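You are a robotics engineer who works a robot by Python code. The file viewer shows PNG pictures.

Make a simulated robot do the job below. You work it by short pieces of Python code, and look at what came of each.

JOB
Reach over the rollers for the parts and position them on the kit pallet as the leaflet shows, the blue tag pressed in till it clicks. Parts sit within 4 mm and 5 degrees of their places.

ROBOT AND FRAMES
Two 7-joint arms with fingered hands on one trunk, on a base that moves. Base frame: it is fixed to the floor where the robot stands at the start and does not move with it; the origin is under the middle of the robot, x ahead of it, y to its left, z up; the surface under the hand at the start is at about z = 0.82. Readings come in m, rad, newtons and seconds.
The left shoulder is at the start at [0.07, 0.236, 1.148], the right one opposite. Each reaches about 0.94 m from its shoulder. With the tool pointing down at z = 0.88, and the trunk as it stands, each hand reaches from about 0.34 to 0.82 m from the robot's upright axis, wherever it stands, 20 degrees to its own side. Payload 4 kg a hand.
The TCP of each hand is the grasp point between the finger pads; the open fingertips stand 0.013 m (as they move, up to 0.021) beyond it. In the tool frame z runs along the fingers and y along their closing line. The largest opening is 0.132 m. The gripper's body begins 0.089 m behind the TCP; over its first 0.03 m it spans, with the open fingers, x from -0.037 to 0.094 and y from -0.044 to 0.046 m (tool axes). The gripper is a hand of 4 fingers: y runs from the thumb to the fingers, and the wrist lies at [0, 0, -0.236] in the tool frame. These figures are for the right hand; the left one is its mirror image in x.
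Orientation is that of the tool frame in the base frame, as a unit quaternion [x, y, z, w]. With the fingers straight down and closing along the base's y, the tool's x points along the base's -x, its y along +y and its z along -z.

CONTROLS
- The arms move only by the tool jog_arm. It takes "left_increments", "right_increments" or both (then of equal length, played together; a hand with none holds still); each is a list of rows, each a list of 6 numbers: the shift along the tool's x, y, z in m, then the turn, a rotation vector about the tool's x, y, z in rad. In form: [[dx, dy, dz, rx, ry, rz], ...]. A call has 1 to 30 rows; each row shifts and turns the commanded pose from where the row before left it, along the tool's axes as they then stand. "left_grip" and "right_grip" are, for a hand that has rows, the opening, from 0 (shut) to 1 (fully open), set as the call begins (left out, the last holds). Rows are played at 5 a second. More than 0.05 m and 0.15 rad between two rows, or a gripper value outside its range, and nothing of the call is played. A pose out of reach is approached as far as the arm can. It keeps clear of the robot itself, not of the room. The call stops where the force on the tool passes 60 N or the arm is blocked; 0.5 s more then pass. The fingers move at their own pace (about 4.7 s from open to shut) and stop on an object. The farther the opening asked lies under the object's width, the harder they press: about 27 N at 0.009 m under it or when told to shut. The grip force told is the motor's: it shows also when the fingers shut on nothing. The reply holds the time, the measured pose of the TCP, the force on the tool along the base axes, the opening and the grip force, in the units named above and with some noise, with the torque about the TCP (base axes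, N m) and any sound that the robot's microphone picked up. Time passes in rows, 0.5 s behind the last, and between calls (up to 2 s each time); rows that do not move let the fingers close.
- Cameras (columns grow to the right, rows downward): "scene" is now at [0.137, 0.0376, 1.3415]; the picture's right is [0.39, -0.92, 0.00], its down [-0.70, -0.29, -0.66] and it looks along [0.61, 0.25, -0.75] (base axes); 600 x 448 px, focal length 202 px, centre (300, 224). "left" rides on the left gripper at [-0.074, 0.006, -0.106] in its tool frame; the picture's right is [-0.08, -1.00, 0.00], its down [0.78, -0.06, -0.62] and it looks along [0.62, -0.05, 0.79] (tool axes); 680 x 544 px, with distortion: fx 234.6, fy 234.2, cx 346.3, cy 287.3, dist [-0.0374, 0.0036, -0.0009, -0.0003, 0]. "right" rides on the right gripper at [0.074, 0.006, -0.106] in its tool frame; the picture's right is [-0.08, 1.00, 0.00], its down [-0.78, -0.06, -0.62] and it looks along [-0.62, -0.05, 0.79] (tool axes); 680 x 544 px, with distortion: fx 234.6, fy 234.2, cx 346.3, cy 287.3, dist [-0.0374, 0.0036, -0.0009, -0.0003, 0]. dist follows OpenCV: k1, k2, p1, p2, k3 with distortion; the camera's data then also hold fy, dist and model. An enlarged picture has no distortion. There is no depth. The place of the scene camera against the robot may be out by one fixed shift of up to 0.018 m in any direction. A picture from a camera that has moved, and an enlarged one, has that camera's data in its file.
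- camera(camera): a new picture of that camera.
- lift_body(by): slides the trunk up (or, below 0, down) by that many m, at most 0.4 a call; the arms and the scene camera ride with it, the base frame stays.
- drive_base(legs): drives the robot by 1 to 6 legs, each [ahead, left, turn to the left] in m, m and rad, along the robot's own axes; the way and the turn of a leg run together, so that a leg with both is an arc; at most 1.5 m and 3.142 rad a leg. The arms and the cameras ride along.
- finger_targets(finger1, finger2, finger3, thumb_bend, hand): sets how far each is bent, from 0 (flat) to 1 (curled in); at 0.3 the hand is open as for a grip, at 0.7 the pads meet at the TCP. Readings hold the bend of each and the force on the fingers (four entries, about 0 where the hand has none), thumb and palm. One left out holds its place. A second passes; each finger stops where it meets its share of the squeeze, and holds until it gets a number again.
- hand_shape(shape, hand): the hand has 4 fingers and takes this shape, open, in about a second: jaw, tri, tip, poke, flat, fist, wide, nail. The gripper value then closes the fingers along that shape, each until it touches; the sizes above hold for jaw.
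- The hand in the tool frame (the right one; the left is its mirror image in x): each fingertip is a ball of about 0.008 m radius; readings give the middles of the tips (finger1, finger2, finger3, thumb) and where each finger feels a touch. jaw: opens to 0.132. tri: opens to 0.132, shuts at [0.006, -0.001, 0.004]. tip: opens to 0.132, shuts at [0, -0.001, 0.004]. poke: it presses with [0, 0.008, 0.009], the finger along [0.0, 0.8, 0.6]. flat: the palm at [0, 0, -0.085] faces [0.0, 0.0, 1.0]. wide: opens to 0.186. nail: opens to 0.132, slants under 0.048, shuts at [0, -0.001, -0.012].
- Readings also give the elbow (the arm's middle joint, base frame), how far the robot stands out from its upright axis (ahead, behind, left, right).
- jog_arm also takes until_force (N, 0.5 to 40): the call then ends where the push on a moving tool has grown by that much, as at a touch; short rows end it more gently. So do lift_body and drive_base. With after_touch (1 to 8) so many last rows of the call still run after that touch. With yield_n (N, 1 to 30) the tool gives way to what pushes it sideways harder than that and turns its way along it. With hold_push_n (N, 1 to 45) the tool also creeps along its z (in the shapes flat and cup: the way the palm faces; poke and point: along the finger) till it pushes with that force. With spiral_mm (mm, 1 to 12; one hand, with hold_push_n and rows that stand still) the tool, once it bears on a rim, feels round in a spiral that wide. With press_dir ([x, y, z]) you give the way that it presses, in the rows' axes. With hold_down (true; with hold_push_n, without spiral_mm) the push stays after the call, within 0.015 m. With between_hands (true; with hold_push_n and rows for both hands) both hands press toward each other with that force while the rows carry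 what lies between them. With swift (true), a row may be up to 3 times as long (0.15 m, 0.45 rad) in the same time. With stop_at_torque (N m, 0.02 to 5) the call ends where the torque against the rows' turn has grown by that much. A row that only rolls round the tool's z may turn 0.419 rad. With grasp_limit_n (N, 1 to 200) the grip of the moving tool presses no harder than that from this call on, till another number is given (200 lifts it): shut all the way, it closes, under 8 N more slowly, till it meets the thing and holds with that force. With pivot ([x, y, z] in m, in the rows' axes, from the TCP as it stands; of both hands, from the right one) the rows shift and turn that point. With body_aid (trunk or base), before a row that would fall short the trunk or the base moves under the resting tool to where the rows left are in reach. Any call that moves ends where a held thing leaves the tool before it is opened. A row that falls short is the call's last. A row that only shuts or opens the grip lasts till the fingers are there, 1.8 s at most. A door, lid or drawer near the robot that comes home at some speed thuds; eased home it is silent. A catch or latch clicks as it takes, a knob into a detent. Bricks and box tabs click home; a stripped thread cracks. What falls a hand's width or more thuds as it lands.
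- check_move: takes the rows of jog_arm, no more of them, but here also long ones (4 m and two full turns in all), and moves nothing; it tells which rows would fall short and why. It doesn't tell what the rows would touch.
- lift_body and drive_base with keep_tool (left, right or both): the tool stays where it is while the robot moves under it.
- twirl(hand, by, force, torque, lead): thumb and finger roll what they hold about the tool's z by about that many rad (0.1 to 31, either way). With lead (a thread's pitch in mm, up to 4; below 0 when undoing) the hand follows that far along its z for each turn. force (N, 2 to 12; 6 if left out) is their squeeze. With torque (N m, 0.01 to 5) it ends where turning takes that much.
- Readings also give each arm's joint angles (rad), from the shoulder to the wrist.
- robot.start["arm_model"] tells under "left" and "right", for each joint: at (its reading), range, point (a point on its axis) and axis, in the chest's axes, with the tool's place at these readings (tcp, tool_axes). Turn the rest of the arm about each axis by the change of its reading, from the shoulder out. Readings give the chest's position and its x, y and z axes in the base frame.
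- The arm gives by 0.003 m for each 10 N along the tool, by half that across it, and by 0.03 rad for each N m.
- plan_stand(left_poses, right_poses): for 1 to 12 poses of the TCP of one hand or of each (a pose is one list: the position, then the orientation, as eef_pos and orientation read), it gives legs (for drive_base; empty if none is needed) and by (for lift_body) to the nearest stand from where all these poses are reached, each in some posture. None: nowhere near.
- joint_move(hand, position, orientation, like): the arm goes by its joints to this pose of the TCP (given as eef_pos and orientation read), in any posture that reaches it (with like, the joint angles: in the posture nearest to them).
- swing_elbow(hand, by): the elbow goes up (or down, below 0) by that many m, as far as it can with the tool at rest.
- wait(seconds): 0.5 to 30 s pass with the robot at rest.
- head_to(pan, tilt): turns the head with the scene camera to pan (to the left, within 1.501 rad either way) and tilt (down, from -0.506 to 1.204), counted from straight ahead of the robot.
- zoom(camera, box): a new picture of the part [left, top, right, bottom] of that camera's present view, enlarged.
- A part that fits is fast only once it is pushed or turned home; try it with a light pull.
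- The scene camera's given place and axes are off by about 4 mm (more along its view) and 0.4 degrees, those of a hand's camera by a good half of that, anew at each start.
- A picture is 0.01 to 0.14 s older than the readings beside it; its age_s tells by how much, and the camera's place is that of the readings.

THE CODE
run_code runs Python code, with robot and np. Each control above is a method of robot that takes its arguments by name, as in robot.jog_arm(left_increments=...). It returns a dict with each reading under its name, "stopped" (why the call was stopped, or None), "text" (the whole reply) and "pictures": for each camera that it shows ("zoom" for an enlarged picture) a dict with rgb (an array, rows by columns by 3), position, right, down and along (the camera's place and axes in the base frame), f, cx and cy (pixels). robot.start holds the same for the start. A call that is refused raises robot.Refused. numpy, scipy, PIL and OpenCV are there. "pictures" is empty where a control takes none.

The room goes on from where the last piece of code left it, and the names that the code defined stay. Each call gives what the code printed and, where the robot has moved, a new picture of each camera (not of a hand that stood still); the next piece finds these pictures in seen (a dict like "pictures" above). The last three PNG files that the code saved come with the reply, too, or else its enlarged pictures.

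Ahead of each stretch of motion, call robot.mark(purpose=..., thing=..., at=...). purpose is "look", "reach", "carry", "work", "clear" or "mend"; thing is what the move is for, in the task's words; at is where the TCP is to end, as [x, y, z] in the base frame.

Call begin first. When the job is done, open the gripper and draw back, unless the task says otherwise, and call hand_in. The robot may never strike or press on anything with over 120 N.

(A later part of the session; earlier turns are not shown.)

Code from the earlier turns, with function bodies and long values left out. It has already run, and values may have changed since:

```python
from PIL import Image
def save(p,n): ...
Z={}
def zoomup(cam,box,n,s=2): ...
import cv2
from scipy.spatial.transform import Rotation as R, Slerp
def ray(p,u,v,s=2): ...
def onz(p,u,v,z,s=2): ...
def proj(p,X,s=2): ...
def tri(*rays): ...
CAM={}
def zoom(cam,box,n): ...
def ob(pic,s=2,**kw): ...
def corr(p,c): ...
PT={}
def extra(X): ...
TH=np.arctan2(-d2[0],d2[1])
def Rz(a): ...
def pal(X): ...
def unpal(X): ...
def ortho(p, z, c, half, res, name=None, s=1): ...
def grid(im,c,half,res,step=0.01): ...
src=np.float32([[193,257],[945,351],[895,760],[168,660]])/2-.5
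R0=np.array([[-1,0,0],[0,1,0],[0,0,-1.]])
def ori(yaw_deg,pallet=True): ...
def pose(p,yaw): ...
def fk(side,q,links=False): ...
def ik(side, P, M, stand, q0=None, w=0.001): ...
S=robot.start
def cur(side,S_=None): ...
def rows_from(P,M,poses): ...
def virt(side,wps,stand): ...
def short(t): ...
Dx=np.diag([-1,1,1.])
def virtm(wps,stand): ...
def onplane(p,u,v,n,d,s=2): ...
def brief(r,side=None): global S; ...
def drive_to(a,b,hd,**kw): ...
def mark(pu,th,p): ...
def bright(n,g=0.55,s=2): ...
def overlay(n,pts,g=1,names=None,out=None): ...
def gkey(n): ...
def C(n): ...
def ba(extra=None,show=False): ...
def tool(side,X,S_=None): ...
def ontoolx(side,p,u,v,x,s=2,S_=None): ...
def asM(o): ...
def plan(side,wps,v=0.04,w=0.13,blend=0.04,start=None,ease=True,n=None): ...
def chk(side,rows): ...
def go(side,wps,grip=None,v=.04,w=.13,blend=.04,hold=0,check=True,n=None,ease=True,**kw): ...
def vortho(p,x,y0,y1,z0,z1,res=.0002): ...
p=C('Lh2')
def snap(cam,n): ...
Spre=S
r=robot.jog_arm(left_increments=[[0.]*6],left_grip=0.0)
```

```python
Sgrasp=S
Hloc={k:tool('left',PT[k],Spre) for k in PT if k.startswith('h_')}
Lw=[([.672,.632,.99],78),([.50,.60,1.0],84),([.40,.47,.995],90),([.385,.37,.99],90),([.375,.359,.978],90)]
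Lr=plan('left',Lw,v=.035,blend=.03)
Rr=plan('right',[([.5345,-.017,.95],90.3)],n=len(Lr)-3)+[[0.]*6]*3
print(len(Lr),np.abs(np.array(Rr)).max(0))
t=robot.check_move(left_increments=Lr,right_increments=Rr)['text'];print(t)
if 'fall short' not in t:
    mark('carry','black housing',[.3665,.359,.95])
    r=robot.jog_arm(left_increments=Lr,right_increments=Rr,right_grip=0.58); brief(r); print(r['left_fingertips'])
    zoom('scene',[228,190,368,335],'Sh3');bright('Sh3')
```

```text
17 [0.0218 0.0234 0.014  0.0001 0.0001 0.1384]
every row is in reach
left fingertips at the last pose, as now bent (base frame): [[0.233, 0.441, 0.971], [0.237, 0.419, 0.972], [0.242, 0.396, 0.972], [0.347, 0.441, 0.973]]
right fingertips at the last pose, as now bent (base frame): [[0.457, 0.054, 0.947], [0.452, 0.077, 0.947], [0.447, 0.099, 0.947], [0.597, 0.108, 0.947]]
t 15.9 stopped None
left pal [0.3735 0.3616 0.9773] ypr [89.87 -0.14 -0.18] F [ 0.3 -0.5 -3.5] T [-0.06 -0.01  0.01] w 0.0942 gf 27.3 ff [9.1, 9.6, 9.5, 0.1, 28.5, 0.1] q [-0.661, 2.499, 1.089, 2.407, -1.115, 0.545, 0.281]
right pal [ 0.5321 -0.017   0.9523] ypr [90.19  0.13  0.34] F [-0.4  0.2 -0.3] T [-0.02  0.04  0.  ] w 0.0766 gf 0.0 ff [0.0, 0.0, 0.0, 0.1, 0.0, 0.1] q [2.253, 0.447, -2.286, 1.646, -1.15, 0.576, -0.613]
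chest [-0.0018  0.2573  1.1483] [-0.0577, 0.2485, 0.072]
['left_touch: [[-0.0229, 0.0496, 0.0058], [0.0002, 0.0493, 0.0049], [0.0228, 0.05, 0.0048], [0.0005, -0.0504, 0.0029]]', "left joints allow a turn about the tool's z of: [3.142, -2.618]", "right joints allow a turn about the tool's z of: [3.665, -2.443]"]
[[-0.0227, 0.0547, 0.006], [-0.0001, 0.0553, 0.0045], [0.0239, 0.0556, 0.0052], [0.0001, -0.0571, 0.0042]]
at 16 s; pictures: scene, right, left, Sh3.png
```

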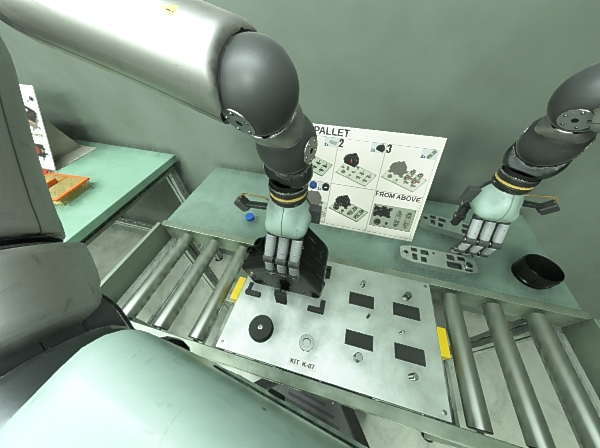

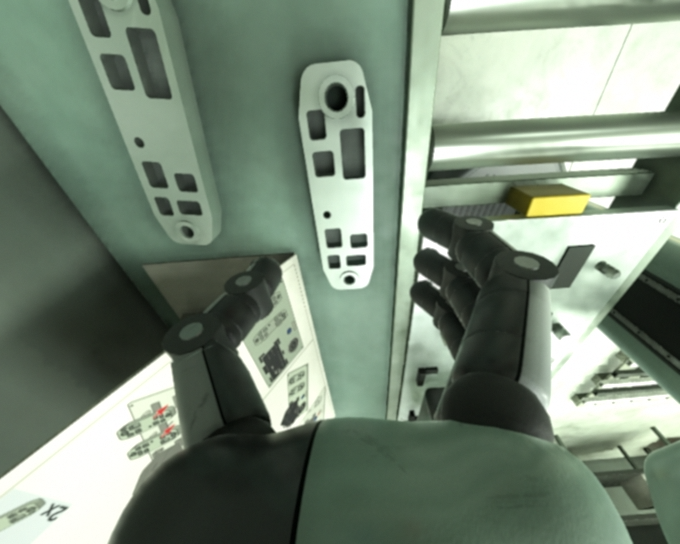

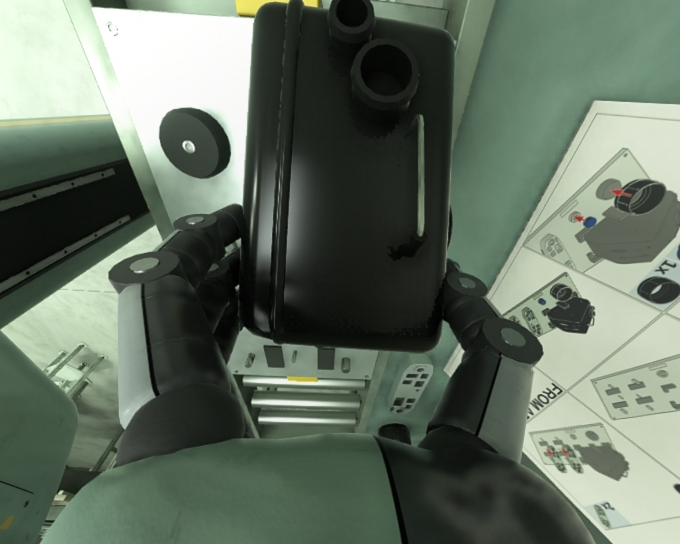

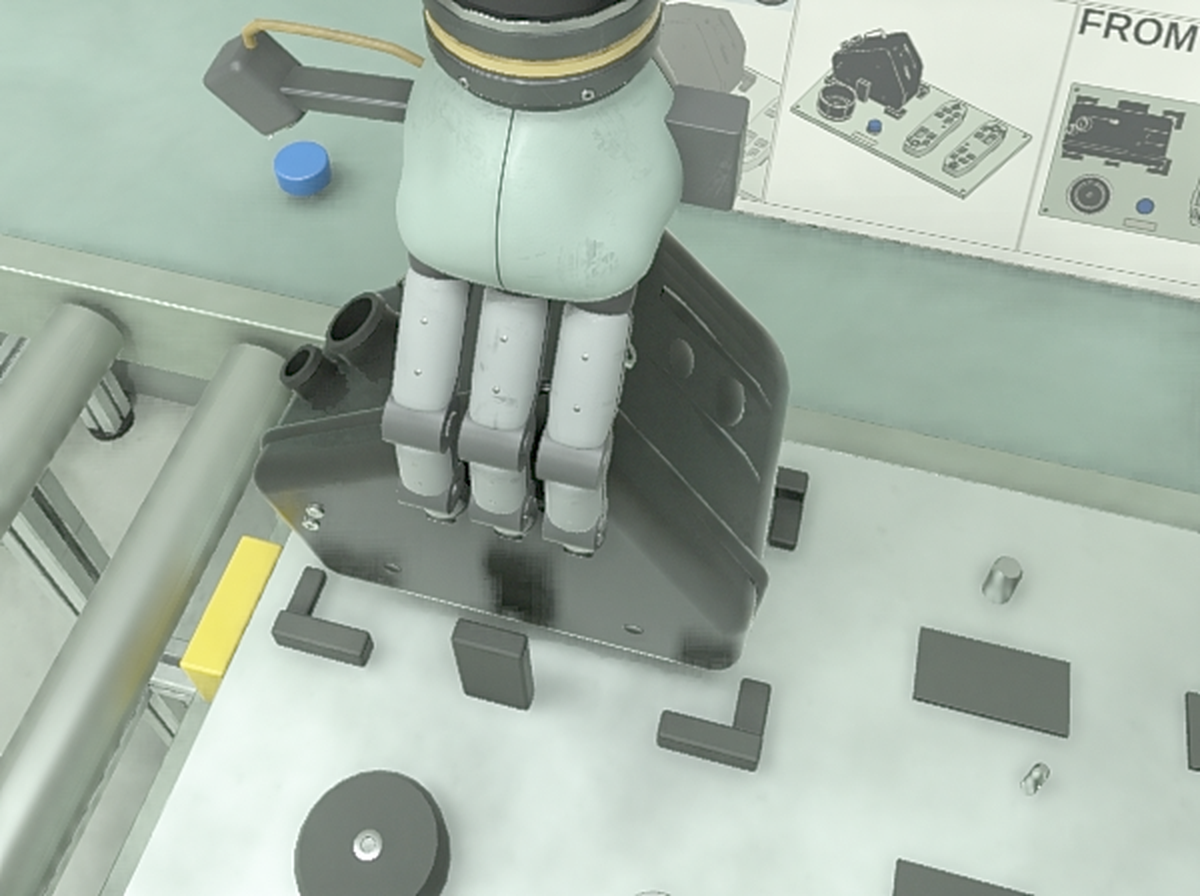

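```python
for (u,v) in [(805,648),(830,620),(870,572),(910,525)]:
    print('right bottom',onz(C('Sh1'),u,v,.823),onz(C('Sh1'),u,v,.826))
for (u,v) in [(800,648),(860,597),(925,540)]: print('rb2',onz(C('housing'),u,v,.823))
print('rim right knee',tri(ray(C('Sh1'),791,535),ray(C('Rh1'),275,555)))
print('rim right bottom',tri(ray(C('Sh1'),803,648),ray(C('Rh1'),163,485)))
print('rim left',tri(ray(C('Sh1'),284,316),ray(C('Rh1'),1142,568),ray(C('Lh2'),236,420)))
print('small lens',tri(ray(C('Sh1'),338,246),ray(C('Rh1'),1092,690),ray(C('Lh2'),268,338)))
print('big lens',tri(ray(C('Sh1'),400,196),ray(C('Rh1'),1024,777),ray(C('Lh2'),363,335)))
P,M=cur('left')
pts=[P+M@v for v in Hloc.values()]+[v for k,v in PT.items() if not k.startswith('h_')]
overlay('Sh3',pts,.55)
c=(0.367,0.368);half=(.08,.12);res=.0002
Image.fromarray(grid(ortho(C('Lpal1'),0.837,c,half,res),c,half,res)).save('o1.png')
# leaflet top view in the newly fitted frame
dstp=np.array([pal(PT[k])[:2] for k in ['scrFL','scrFR','scrNR']]); dstp=np.r_[dstp,[dstp[0]-dstp[1]+dstp[2]]]
dst=np.float32([[(c[1]+half[1]-b)/res-.5,(c[0]+half[0]-a)/res-.5] for a,b in dstp])
im=cv2.warpPerspective(Z['above']['rgb'],cv2.getPerspectiveTransform(src,dst),(int(2*half[1]/res),int(2*half[0]/res)),flags=cv2.INTER_CUBIC)
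Image.fromarray(grid(im,c,half,res)).save('o2.png')
```

```text
right bottom [0.5003 0.6793 0.823 ] [0.4978 0.6771 0.826 ]
right bottom [0.515  0.6795 0.823 ] [0.5124 0.6773 0.826 ]
right bottom [0.5405 0.6807 0.823 ] [0.5378 0.6785 0.826 ]
right bottom [0.5666 0.6816 0.823 ] [0.5637 0.6794 0.826 ]
rb2 [0.5037 0.6794 0.823 ]
rb2 [0.5321 0.6797 0.823 ]
rb2 [0.5653 0.6808 0.823 ]
rim right knee (array([0.5008, 0.6775, 0.8719]), [0.0014, 0.0014])
rim right bottom (array([0.4994, 0.6795, 0.8239]), [0.0002, 0.0002])
rim left (array([0.499 , 0.8669, 0.8908]), [0.0004, 0.0014, 0.0015])
small lens (array([0.5232, 0.8619, 0.9042]), [0.0008, 0.001, 0.0003])
big lens (array([0.5385, 0.8435, 0.9188]), [0.0003, 0.0006, 0.0004])
at 16 s; pictures: Sh3.png, o1.png, o2.png
```

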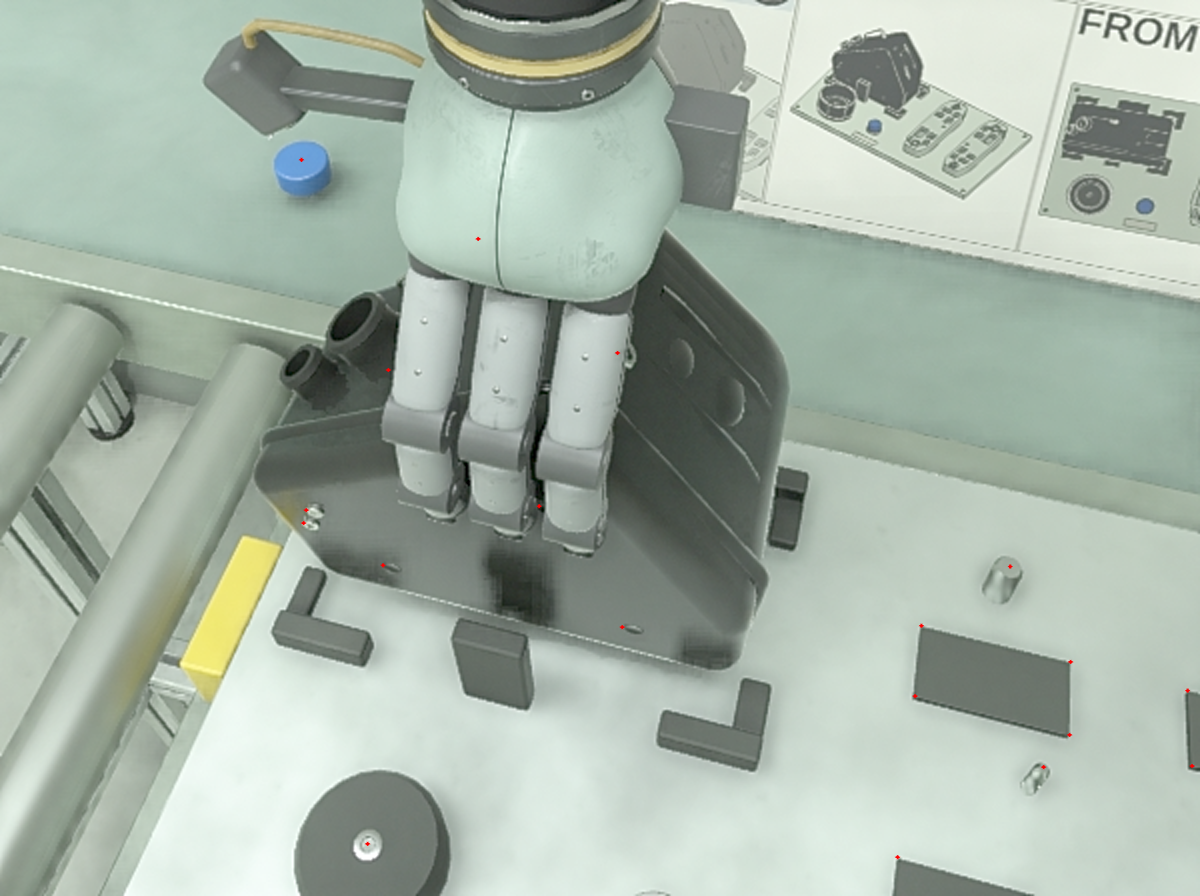

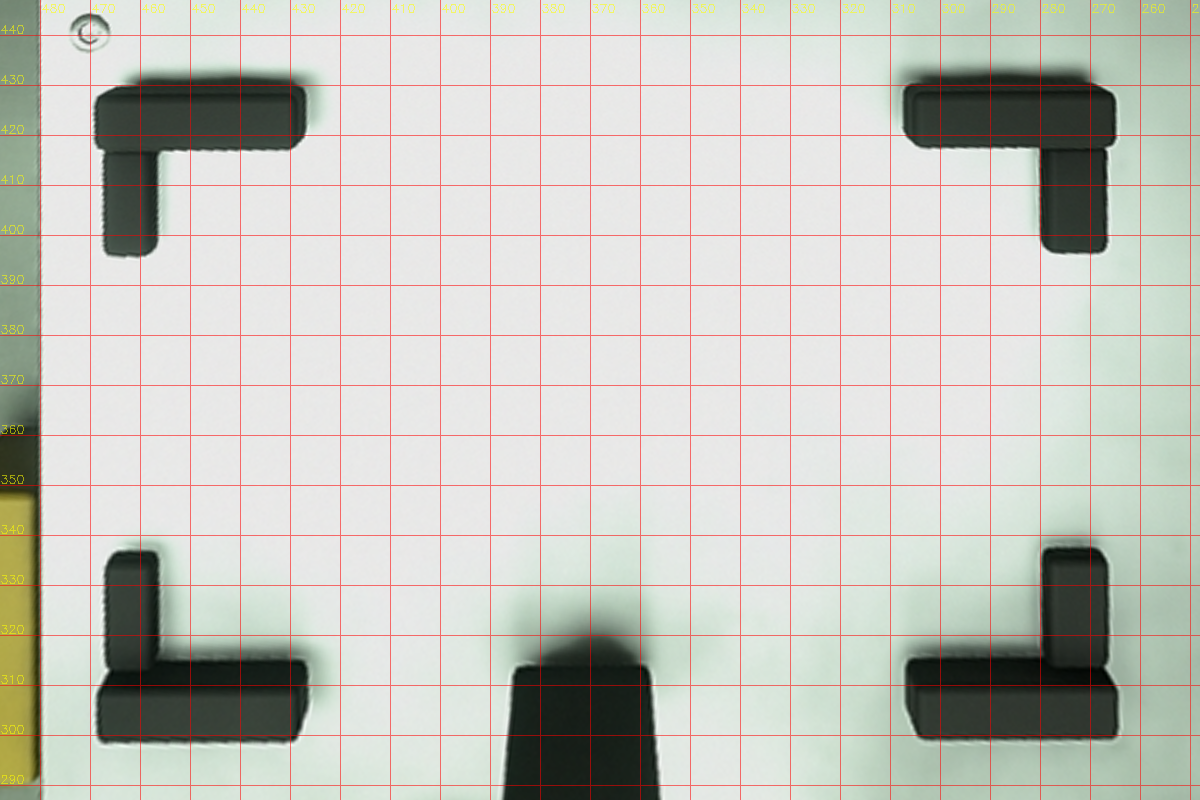

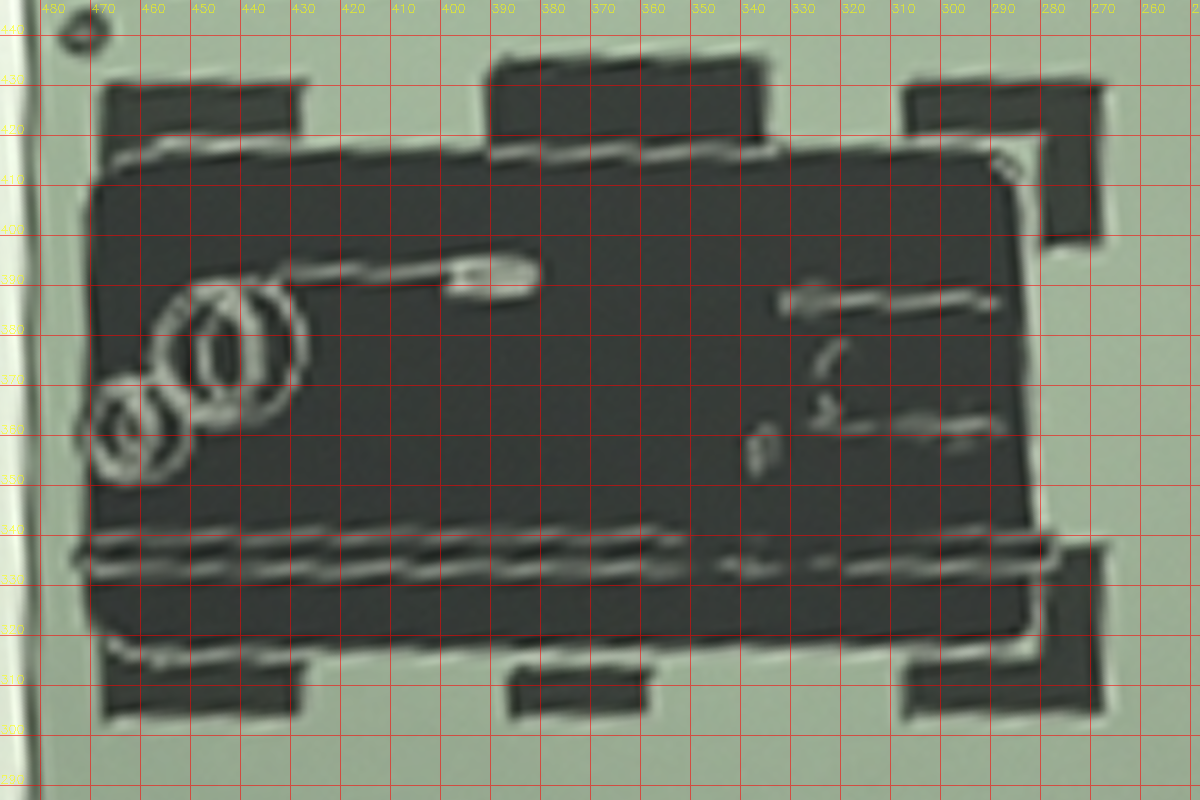

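```python
def rd(n=4,show=None):
    global S
    rs=[robot.camera(camera='scene') for _ in range(n)]
    r=dict(rs[-1])
    for sd in ['left','right']:
        r[sd+'_eef_pos']=np.mean([x[sd+'_eef_pos'] for x in rs],0)
        r[sd+'_orientation']=R.from_quat([x[sd+'_orientation'] for x in rs]).mean().as_quat()
    if show: brief(r,show)
    S=r; return rs
r=robot.camera(camera='left');print(r.keys(), r['text'])
for k,(u,v) in dict(h_d1=(392,568),h_d2=(633,629),h_s1=(315,511)).items():
    P,M=cur('left'); X=P+M@Hloc[k]; print(k,pal(X),pal(onz(C('Sh3'),u,v,X[2])))
```

```text
dict_keys(['stopped', 'text', 'taken', 'pictures']) taken
h_d1 [0.3242 0.4201 0.887 ] [0.3241 0.4164 0.887 ]
h_d2 [0.3243 0.3257 0.8862] [0.3247 0.3217 0.8862]
h_s1 [0.3222 0.4436 0.9236] [0.3227 0.4404 0.9236]
at 16 s; pictures: none, as the robot has not moved
```

```python
def camM(p):
    q=corr(p,np.zeros(6)); return np.c_[q['right'],q['down'],q['along']]
T2C={}
for sd in ['left','right']:
    P,M=cur(sd,robot.start); p=robot.start['pictures'][sd]
    T2C[sd]=(M.T@(p['position']-P),M.T@camM(p)); print(T2C[sd])
def toolof(side,p):
    t,m=T2C[side]; M=camM(p)@m.T; return p['position']-M@t,M
def ypr(M): return R.from_matrix(Rz(-TH)@M@R0.T).as_euler('ZYX',degrees=True)
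for sd in ['left','right']:
    print(sd,'read',pal(cur(sd)[0]),ypr(cur(sd)[1]))
    for p in [seen[sd]]+[robot.camera(camera=sd)['pictures'][sd] for _ in range(3)]:
        P,M=toolof(sd,p); print(pal(P),ypr(M))
print(S['pictures'].keys())
```

```text
(array([-0.0739,  0.0049, -0.106 ]), array([[-0.0768,  0.7833,  0.6169],
       [-0.997 , -0.0599, -0.0481],
       [-0.0007, -0.6188,  0.7855]]))
(array([ 0.0754,  0.006 , -0.1049]), array([[-0.0763, -0.7841, -0.6159],
       [ 0.9971, -0.0606, -0.0463],
       [-0.0011, -0.6176,  0.7865]]))
left read [0.3735 0.3616 0.9773] [89.8672 -0.1446 -0.1778]
[0.3721 0.3599 0.976 ] [89.9528 -0.3765 -0.0683]
[0.3721 0.3599 0.976 ] [89.9528 -0.3765 -0.0683]
[0.3721 0.3599 0.976 ] [89.9528 -0.3765 -0.0683]
[0.3721 0.3599 0.976 ] [89.9528 -0.3765 -0.0683]
right read [ 0.5321 -0.017   0.9523] [90.1897  0.127   0.3392]
[ 0.5311 -0.0152  0.9532] [89.9982  0.2661  0.1944]
[ 0.5311 -0.0152  0.9532] [89.9982  0.2661  0.1944]
[ 0.5311 -0.0152  0.9532] [89.9982  0.2661  0.1944]
[ 0.5311 -0.0152  0.9532] [89.9982  0.2661  0.1944]
dict_keys([])
at 16 s; pictures: none, as the robot has not moved
```

```python
LOG=[]
def logit(sd,S_,p):
    P,M=cur(sd,S_); LOG.append((sd,M.T@(p['position']-P),R.from_matrix(T2C[sd][1].T@M.T@camM(p)).as_rotvec(),M.T@camM(p)))
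logit('left',robot.start,Z['L0']);logit('right',robot.start,Z['R0']);logit('left',Spre,Z['Lpre']);logit('left',S,seen['left']);logit('right',S,seen['right'])
for l in LOG: print(l[:3])
mr=R.from_matrix([l[3] if l[0]=='right' else Dx@l[3]@Dx for l in LOG]).mean().as_matrix(); print(mr)
print([ (Dx@l[3]@Dx) for l in LOG if l[0]=='left'][0])
```

```text
('left', array([-0.0739,  0.0049, -0.106 ]), array([0., 0., 0.]))
('right', array([ 0.0754,  0.006 , -0.1049]), array([ 0.,  0., -0.]))
('left', array([-0.0739,  0.0062, -0.1054]), array([ 0.0031, -0.0015,  0.0013]))
('left', array([-0.0717,  0.0062, -0.1049]), array([ 0.0042, -0.0003, -0.0022]))
('right', array([ 0.0733,  0.0076, -0.1059]), array([ 0.0022, -0.0042,  0.001 ]))
[[-0.0772 -0.7847 -0.615 ]
 [ 0.997  -0.0607 -0.0477]
 [ 0.0001 -0.6169  0.7871]]
[[-0.0768 -0.7833 -0.6169]
 [ 0.997  -0.0599 -0.0481]
 [ 0.0007 -0.6188  0.7855]]
at 16 s; pictures: none, as the robot has not moved
```

```python
T2C={'right':(np.array([.0738,.0061,-.1058]),mr),'left':(np.array([-.0738,.0061,-.1058]),Dx@mr@Dx)}
curR=cur
def cur(side,S_=None):
    if S_ is not None: return curR(side,S_)
    return toolof(side,robot.camera(camera=side)['pictures'][side])
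Pp,Mp=toolof('left',Z['Lpre']); print(pal(Pp),ypr(Mp),Pp)
Hloc={k:(PT[k]-Pp)@Mp for k in PT if k.startswith('h_')}
P,M=cur('left');print(pal(P),ypr(M))
for k,(u,v) in dict(h_d1=(392,568),h_d2=(633,629),h_s1=(315,511)).items():
    X=P+M@Hloc[k]; print(k,pal(X),pal(onz(C('Sh3'),u,v,X[2])))
for k,(u,v) in dict(boss=(367,845),pinAf=(1007,567),padAf_fl=(919,628),tag=(302,162)).items(): print(k,pal(PT[k]),pal(onz(C('Sh3'),u,v,PT[k][2])))
zoom('left',[90,0,300,200],'Lb3');overlay('Lb3',list(PT.values()))
zoom('left',[220,325,380,400],'Lb4');overlay('Lb4',list(PT.values()))
```

```text
[0.673  0.6322 0.938 ] [77.8049  0.0464  0.0749] [0.5282 0.7574 0.938 ]
[0.3733 0.3597 0.9763] [89.9315 -0.2367 -0.1119]
h_d1 [0.3239 0.4179 0.8866] [0.3243 0.4165 0.8866]
h_d2 [0.3244 0.3235 0.8857] [0.3249 0.3217 0.8857]
h_s1 [0.3219 0.4414 0.9232] [0.3229 0.4406 0.9232]
boss [0.238  0.3968 0.8529] [0.2376 0.3969 0.8529]
pinAf [0.402  0.1817 0.855 ] [0.4015 0.183  0.855 ]
padAf_fl [0.3769 0.2117 0.8354] [0.3757 0.2125 0.8354]
tag [0.5529 0.5656 0.8394] [0.5515 0.5647 0.8394]
at 16 s; pictures: Lb3.png, Lb4.png
```

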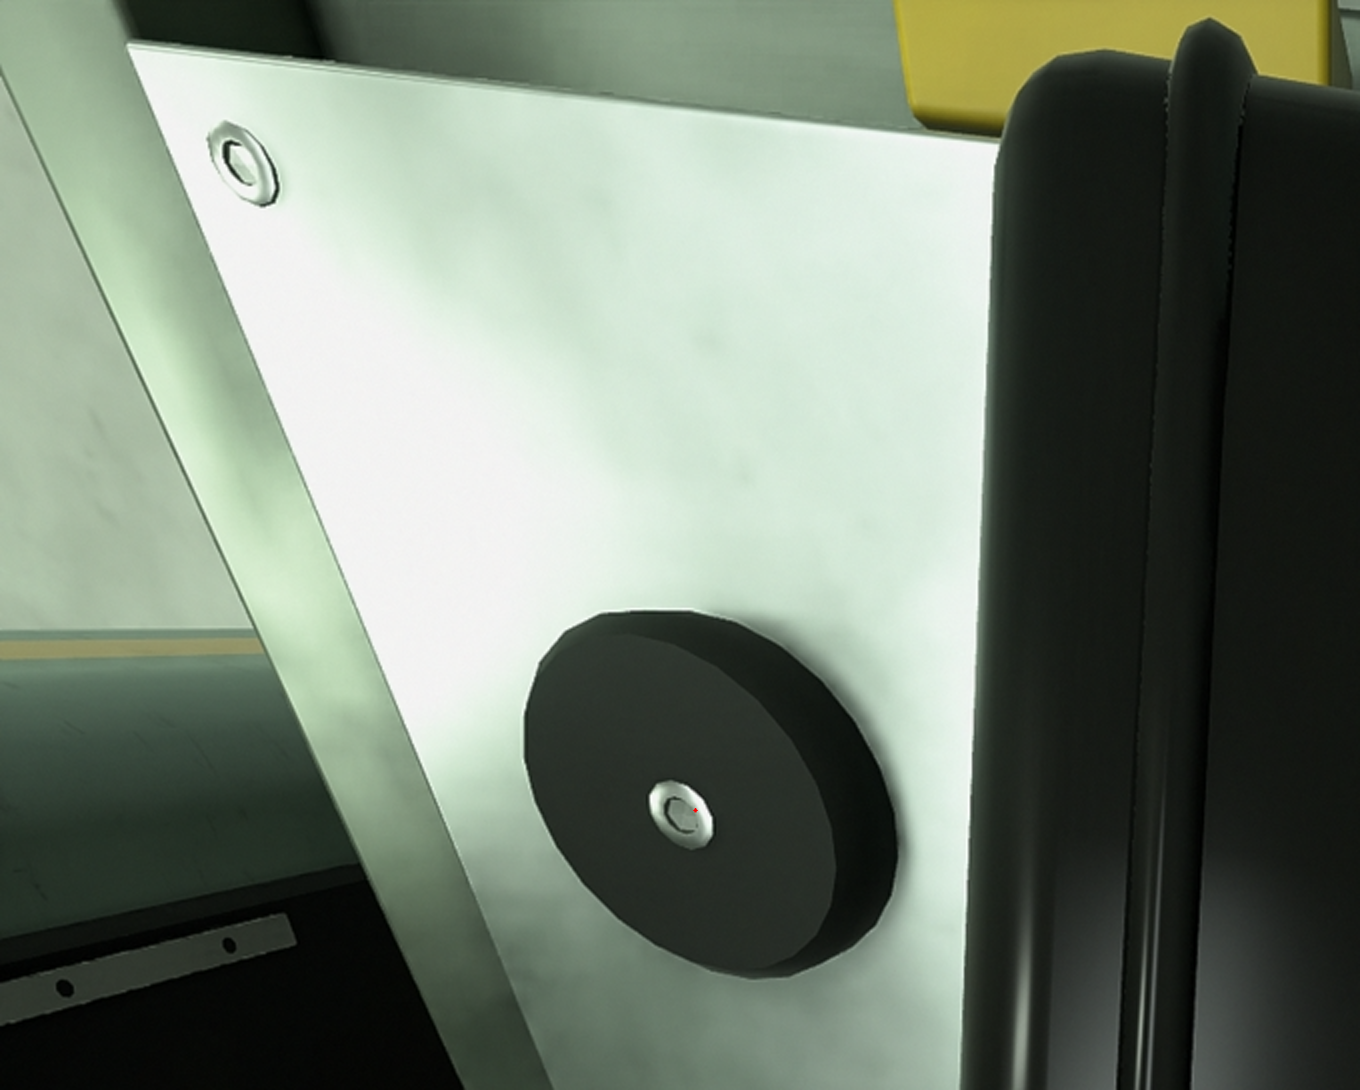

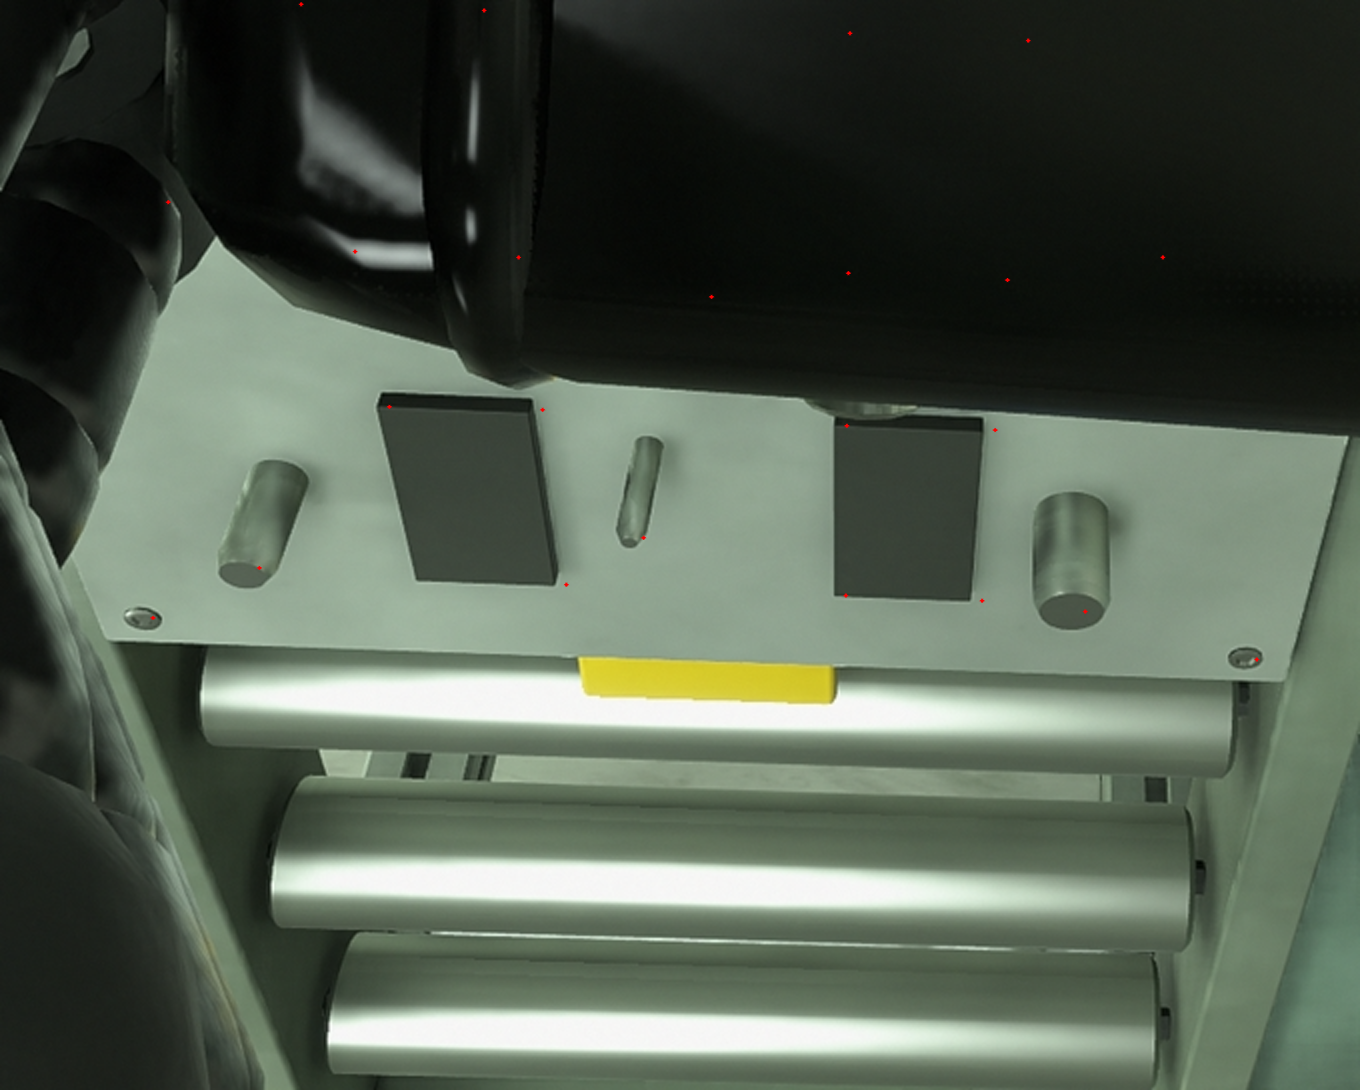

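```python
ob('Lb3',boss=(681,815),scrNL=(242,164))
ob('Lb4',scrNR=(142,618),scrFR=(1245,658),pinBn=(243,574),pinBm=(629,542),pinBf=(1071,611),padBn_nl=(377,407),padBn_fl=(532,411),padBn_fr=(555,584),padBn_nr=(416,580),padBf_nl=(834,427),padBf_fl=(984,431),padBf_fr=(971,600),padBf_nr=(834,596))
ob('Lh2',h_eye=(750,831))
ob('Sh3',boss=(367,845),pinAf=(1007,567),padAf_fl=(919,628),tag=(302,162))
zoom('right',[280,50,400,300],'Rq1');overlay('Rq1',list(PT.values()))
zoom('right',[70,0,230,250],'Rq2');overlay('Rq2',list(PT.values()))
zoom('right',[540,200,680,350],'Rq3');overlay('Rq3',list(PT.values()))
```

```text
at 16 s; pictures: Rq1.png, Rq2.png, Rq3.png
```

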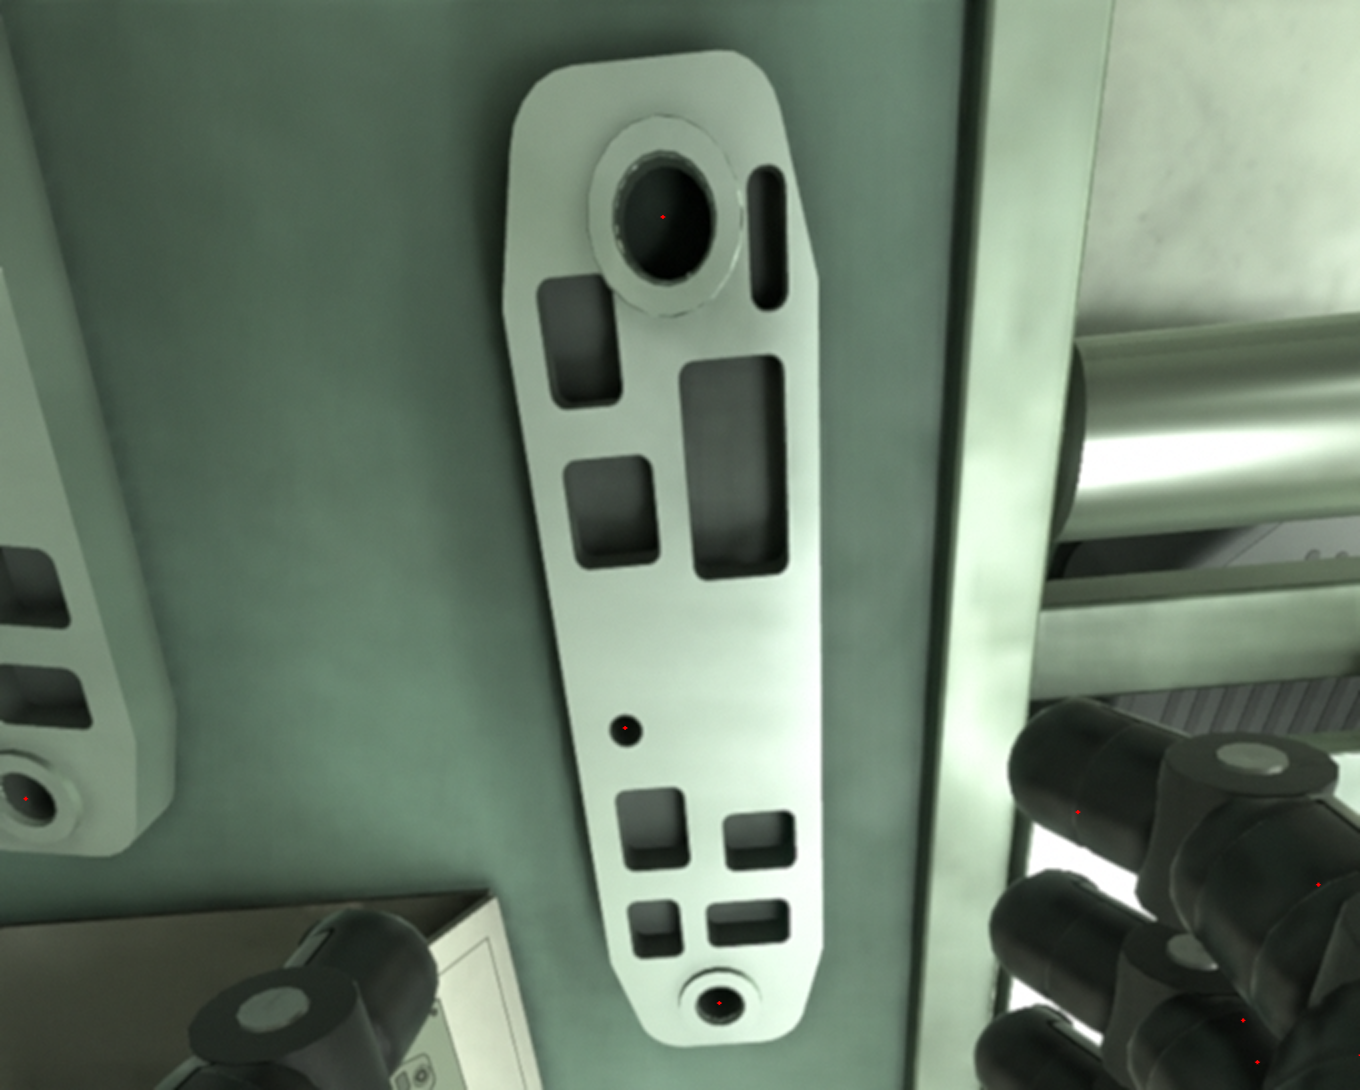

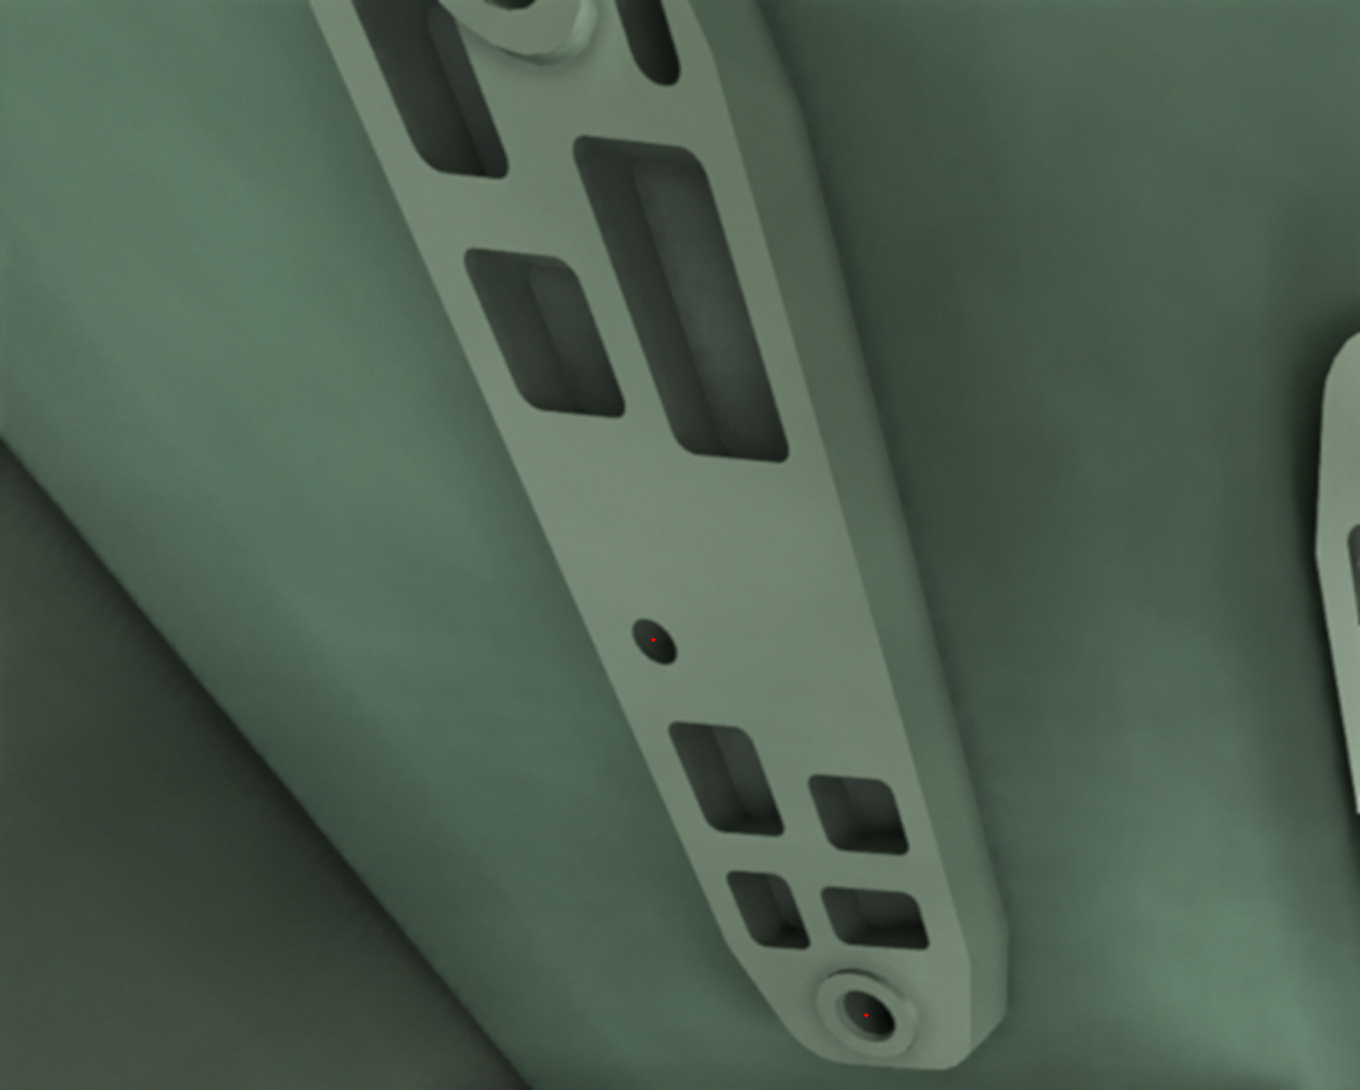

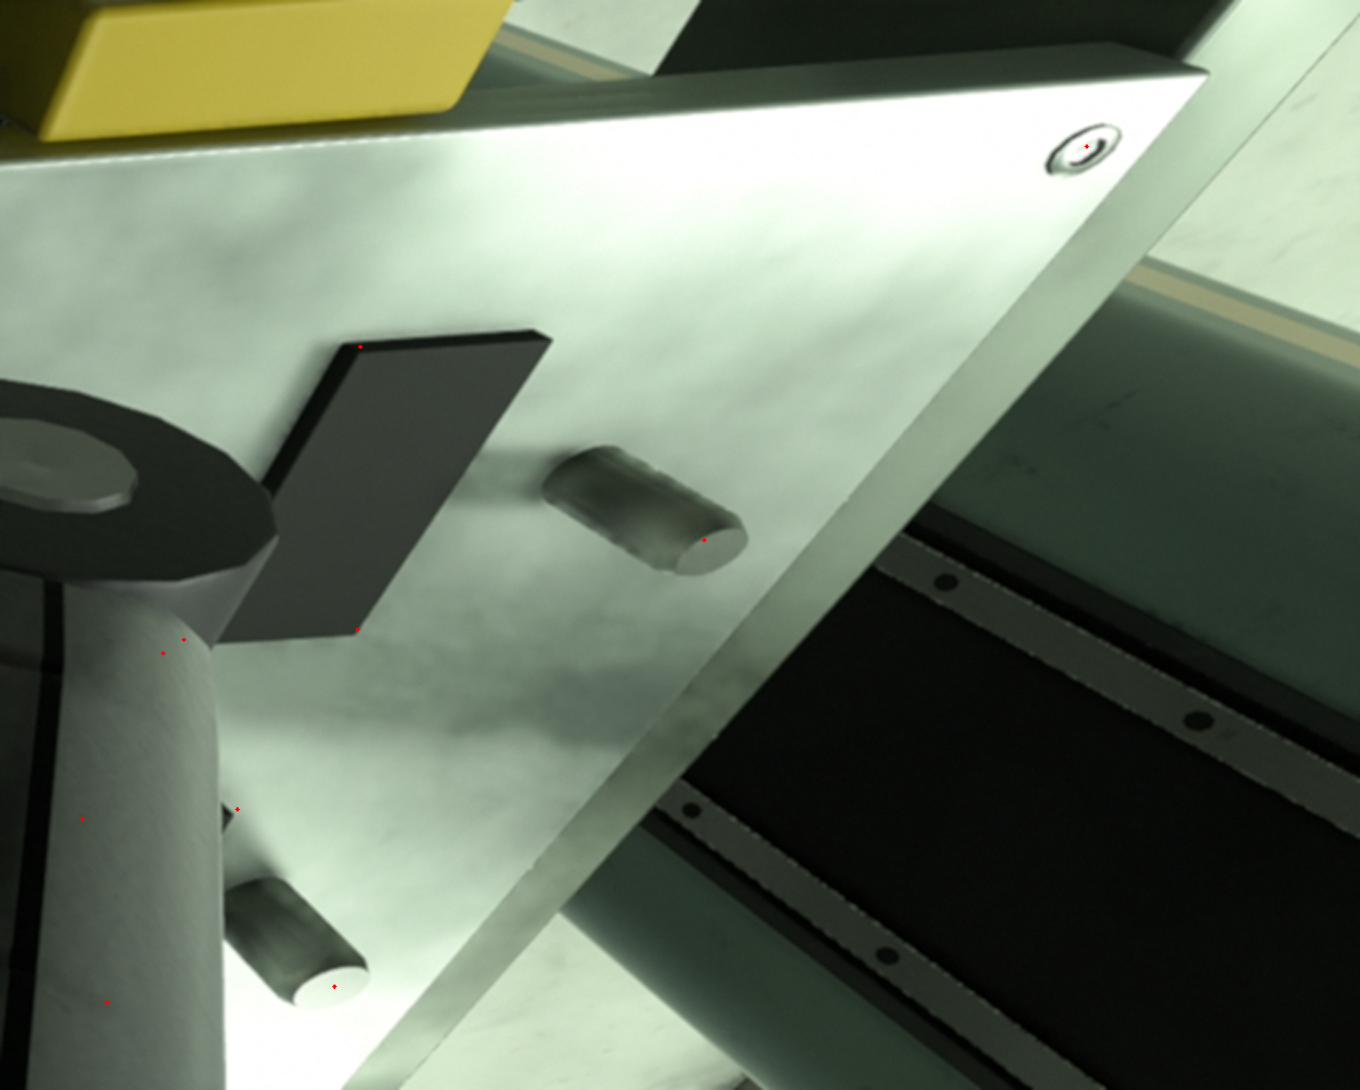

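```python
ob('Rq1',p1b=(664,218),p1m=(626,731),p1s=(720,1005))
ob('Rq2',p2m=(655,642),p2s=(865,1014))
ob('Rq3',scrNR=(1085,150),padBn_fr=(359,350),padBn_nr=(553,341),padBn_nl=(356,635),pinBn=(712,552),pinAn=(331,987),padAn_nr=(234,814))
def extra(X):
    r=[]
    for ks,s in [([k for k in X if k.startswith('pad')],.0003),([k for k in X if k.startswith('scr')],.0002),(['p1s','p1b','p2s','p2b'],.0003),(['pinAf','pinAn','pinBf','pinBn'],.0003)]:
        zs=np.array([X[k][2] for k in ks]); r+=list((zs-zs.mean())/s)
    return r
ba(extra,True)
d1=PT['scrFR']-PT['scrNR']; d2=PT['scrFL']-PT['scrFR']
print(np.degrees(np.arctan2(d1[1],d1[0])),np.degrees(np.arctan2(-d2[0],d2[1])),np.linalg.norm(d1),np.linalg.norm(d2))
Hloc={k:(PT[k]-Pp)@Mp for k in PT if k.startswith('h_')}
P,M=cur('left');print(pal(P),ypr(M))
for k,(u,v) in dict(h_d1=(392,568),h_d2=(633,629),h_s1=(315,511)).items():
    X=P+M@Hloc[k]; print(k,pal(X),pal(onz(C('Sh3'),u,v,X[2])))
```

```text
rms mm 0.24692714146993225 worst [('pinBn', 'Lpal2', 0.81), ('pinBm', 'Lpal2', 0.72), ('pinAf', 'Sh3', 0.58), ('scrFL', 'Sp1', 0.54)]
{'scene': array([-0.006 , -0.0024,  0.0085,  0.0011, -0.0003, -0.002 ]), 'left': array([-0.0001, -0.0003,  0.0023, -0.0043,  0.0044, -0.0009]), 'right': array([-0.002 ,  0.0007, -0.0016, -0.0006,  0.0033, -0.001 ])}
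jit [('left', array([ 0.6, -0.1, -0.1, -0.4,  0.9,  0.3])), ('left', array([ 0.1, -0.1, -0.2,  0.6,  0. ,  0.1])), ('left', array([-0.2,  0.1,  0.3, -0.3, -0.1, -0.4])), ('left', array([-0.4,  0.1,  0.1, -0.1, -0.4, -0. ])), ('right', array([-0.3, -0.1,  0.5,  0.3, -0.5,  0.3])), ('right', array([-0.1,  0.4, -0.4, -0.5, -0.3, -0.1])), ('right', array([ 0.4, -0.2, -0.1,  0.1,  1.1, -0.3])), ('scene', array([ 0. ,  0.1,  0.3,  0. ,  0.2, -0.2])), ('scene', array([ 0.2, -0.2, -0.6,  0.6,  0.3, -0.3])), ('scene', array([-0.3,  0.1,  0.2, -0.7, -0.5,  0.5]))]
boss [0.2377 0.3959 0.8535]
h_d1 [0.6357 0.6976 0.8485]
h_d2 [0.6164 0.6054 0.848 ]
h_d3 [0.6216 0.6332 0.9296]
h_eye [0.6579 0.6096 0.9657]
h_lev [0.7023 0.6597 0.966 ]
h_s1 [0.6388 0.7211 0.8849]
h_s2 [0.6392 0.7242 0.8736]
p1b [ 0.5323 -0.098   0.8428]
p1m [ 0.5497 -0.0099  0.8411]
p1s [0.5335 0.0673 0.8427]
p2b [ 0.6643 -0.1677  0.8428]
p2m [ 0.6959 -0.0835  0.8404]
p2s [ 0.6917 -0.0049  0.8427]
padAf_fl [0.3764 0.2111 0.8359]
padAf_fr [0.3765 0.1514 0.8364]
padAf_nl [0.3467 0.2107 0.8363]
padAf_nr [0.347  0.1512 0.8364]
padAn_fl [0.2864 0.2109 0.836 ]
padAn_fr [0.2865 0.151  0.8364]
padAn_nl [0.2568 0.2104 0.8364]
padAn_nr [0.257  0.1507 0.8366]
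padBf_fl [0.3767 0.1061 0.8361]
padBf_fr [0.377  0.0464 0.8363]
padBf_nl [0.347  0.1056 0.8363]
padBf_nr [0.3472 0.0462 0.8364]
padBn_fl [0.287  0.1058 0.836 ]
padBn_fr [0.2869 0.046  0.8363]
padBn_nl [0.2571 0.1055 0.8365]
padBn_nr [0.2573 0.0464 0.8365]
pinAf [0.4017 0.1812 0.8555]
pinAm [0.3249 0.165  0.8553]
pinAn [0.2368 0.1827 0.8556]
pinBf [0.3972 0.0743 0.8555]
pinBm [0.309  0.0921 0.8551]
pinBn [0.2322 0.0758 0.8553]
scrFL [0.4397 0.4705 0.8334]
scrFR [0.4412 0.0226 0.8333]
scrNL [0.1918 0.4694 0.8334]
scrNR [0.1932 0.0217 0.8333]
sock [0.2364 0.2907 0.8427]
tag [0.5521 0.5642 0.84  ]
12.10197315554421 12.08416502033618 0.2479840738477997 0.4479199671211887
[0.3733 0.3597 0.9763] [89.9315 -0.2367 -0.1119]
h_d1 [0.3234 0.4163 0.887 ] [0.3246 0.4156 0.887 ]
h_d2 [0.3239 0.3221 0.886 ] [0.3253 0.3207 0.886 ]
h_s1 [0.3214 0.4397 0.9235] [0.3233 0.4397 0.9235]
at 16 s; pictures: none, as the robot has not moved
```

```python
r=go('left',[([.366,.360,.968],90),([.366,.360,.944],90)],v=.004,blend=.002,until_force=5)
zoom('scene',[228,215,348,335],'Sh4');bright('Sh4')
P,M=cur('left');print(pal(P),ypr(M))
```

```text
rows 11
t 18.5 stopped stopped in row 10 (left hand): the force on the tool changed by as much as was asked; the commanded pose now lies on the row's line, as far along as the tool got
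left pal [0.3671 0.3603 0.9507] ypr [89.82  0.11  0.03] F [ 0.4  0.  -3.8] T [-0.01  0.02  0.05] w 0.0942 gf 26.6 ff [9.0, 9.6, 9.7, 0.0, 28.5, 0.0] q [-0.705, 2.505, 1.061, 2.447, -1.08, 0.466, 0.316]
chest [-0.0017  0.2572  1.1483] [-0.0577, 0.2485, 0.072]
['left_touch: [[-0.023, 0.0501, 0.005], [-0.0003, 0.0503, 0.0058], [0.0228, 0.0499, 0.0041], [-0.0004, -0.0503, 0.0024]]', "left joints allow a turn about the tool's z of: [3.316, -2.618]", "stopped in row 10 (left hand): the force on the tool changed by as much as was asked; the commanded pose now lies on the row's line, as far along as the tool got"]
[0.3671 0.3603 0.9507] [89.821   0.1072  0.0345]
at 18 s; pictures: scene, left, Sh4.png
```

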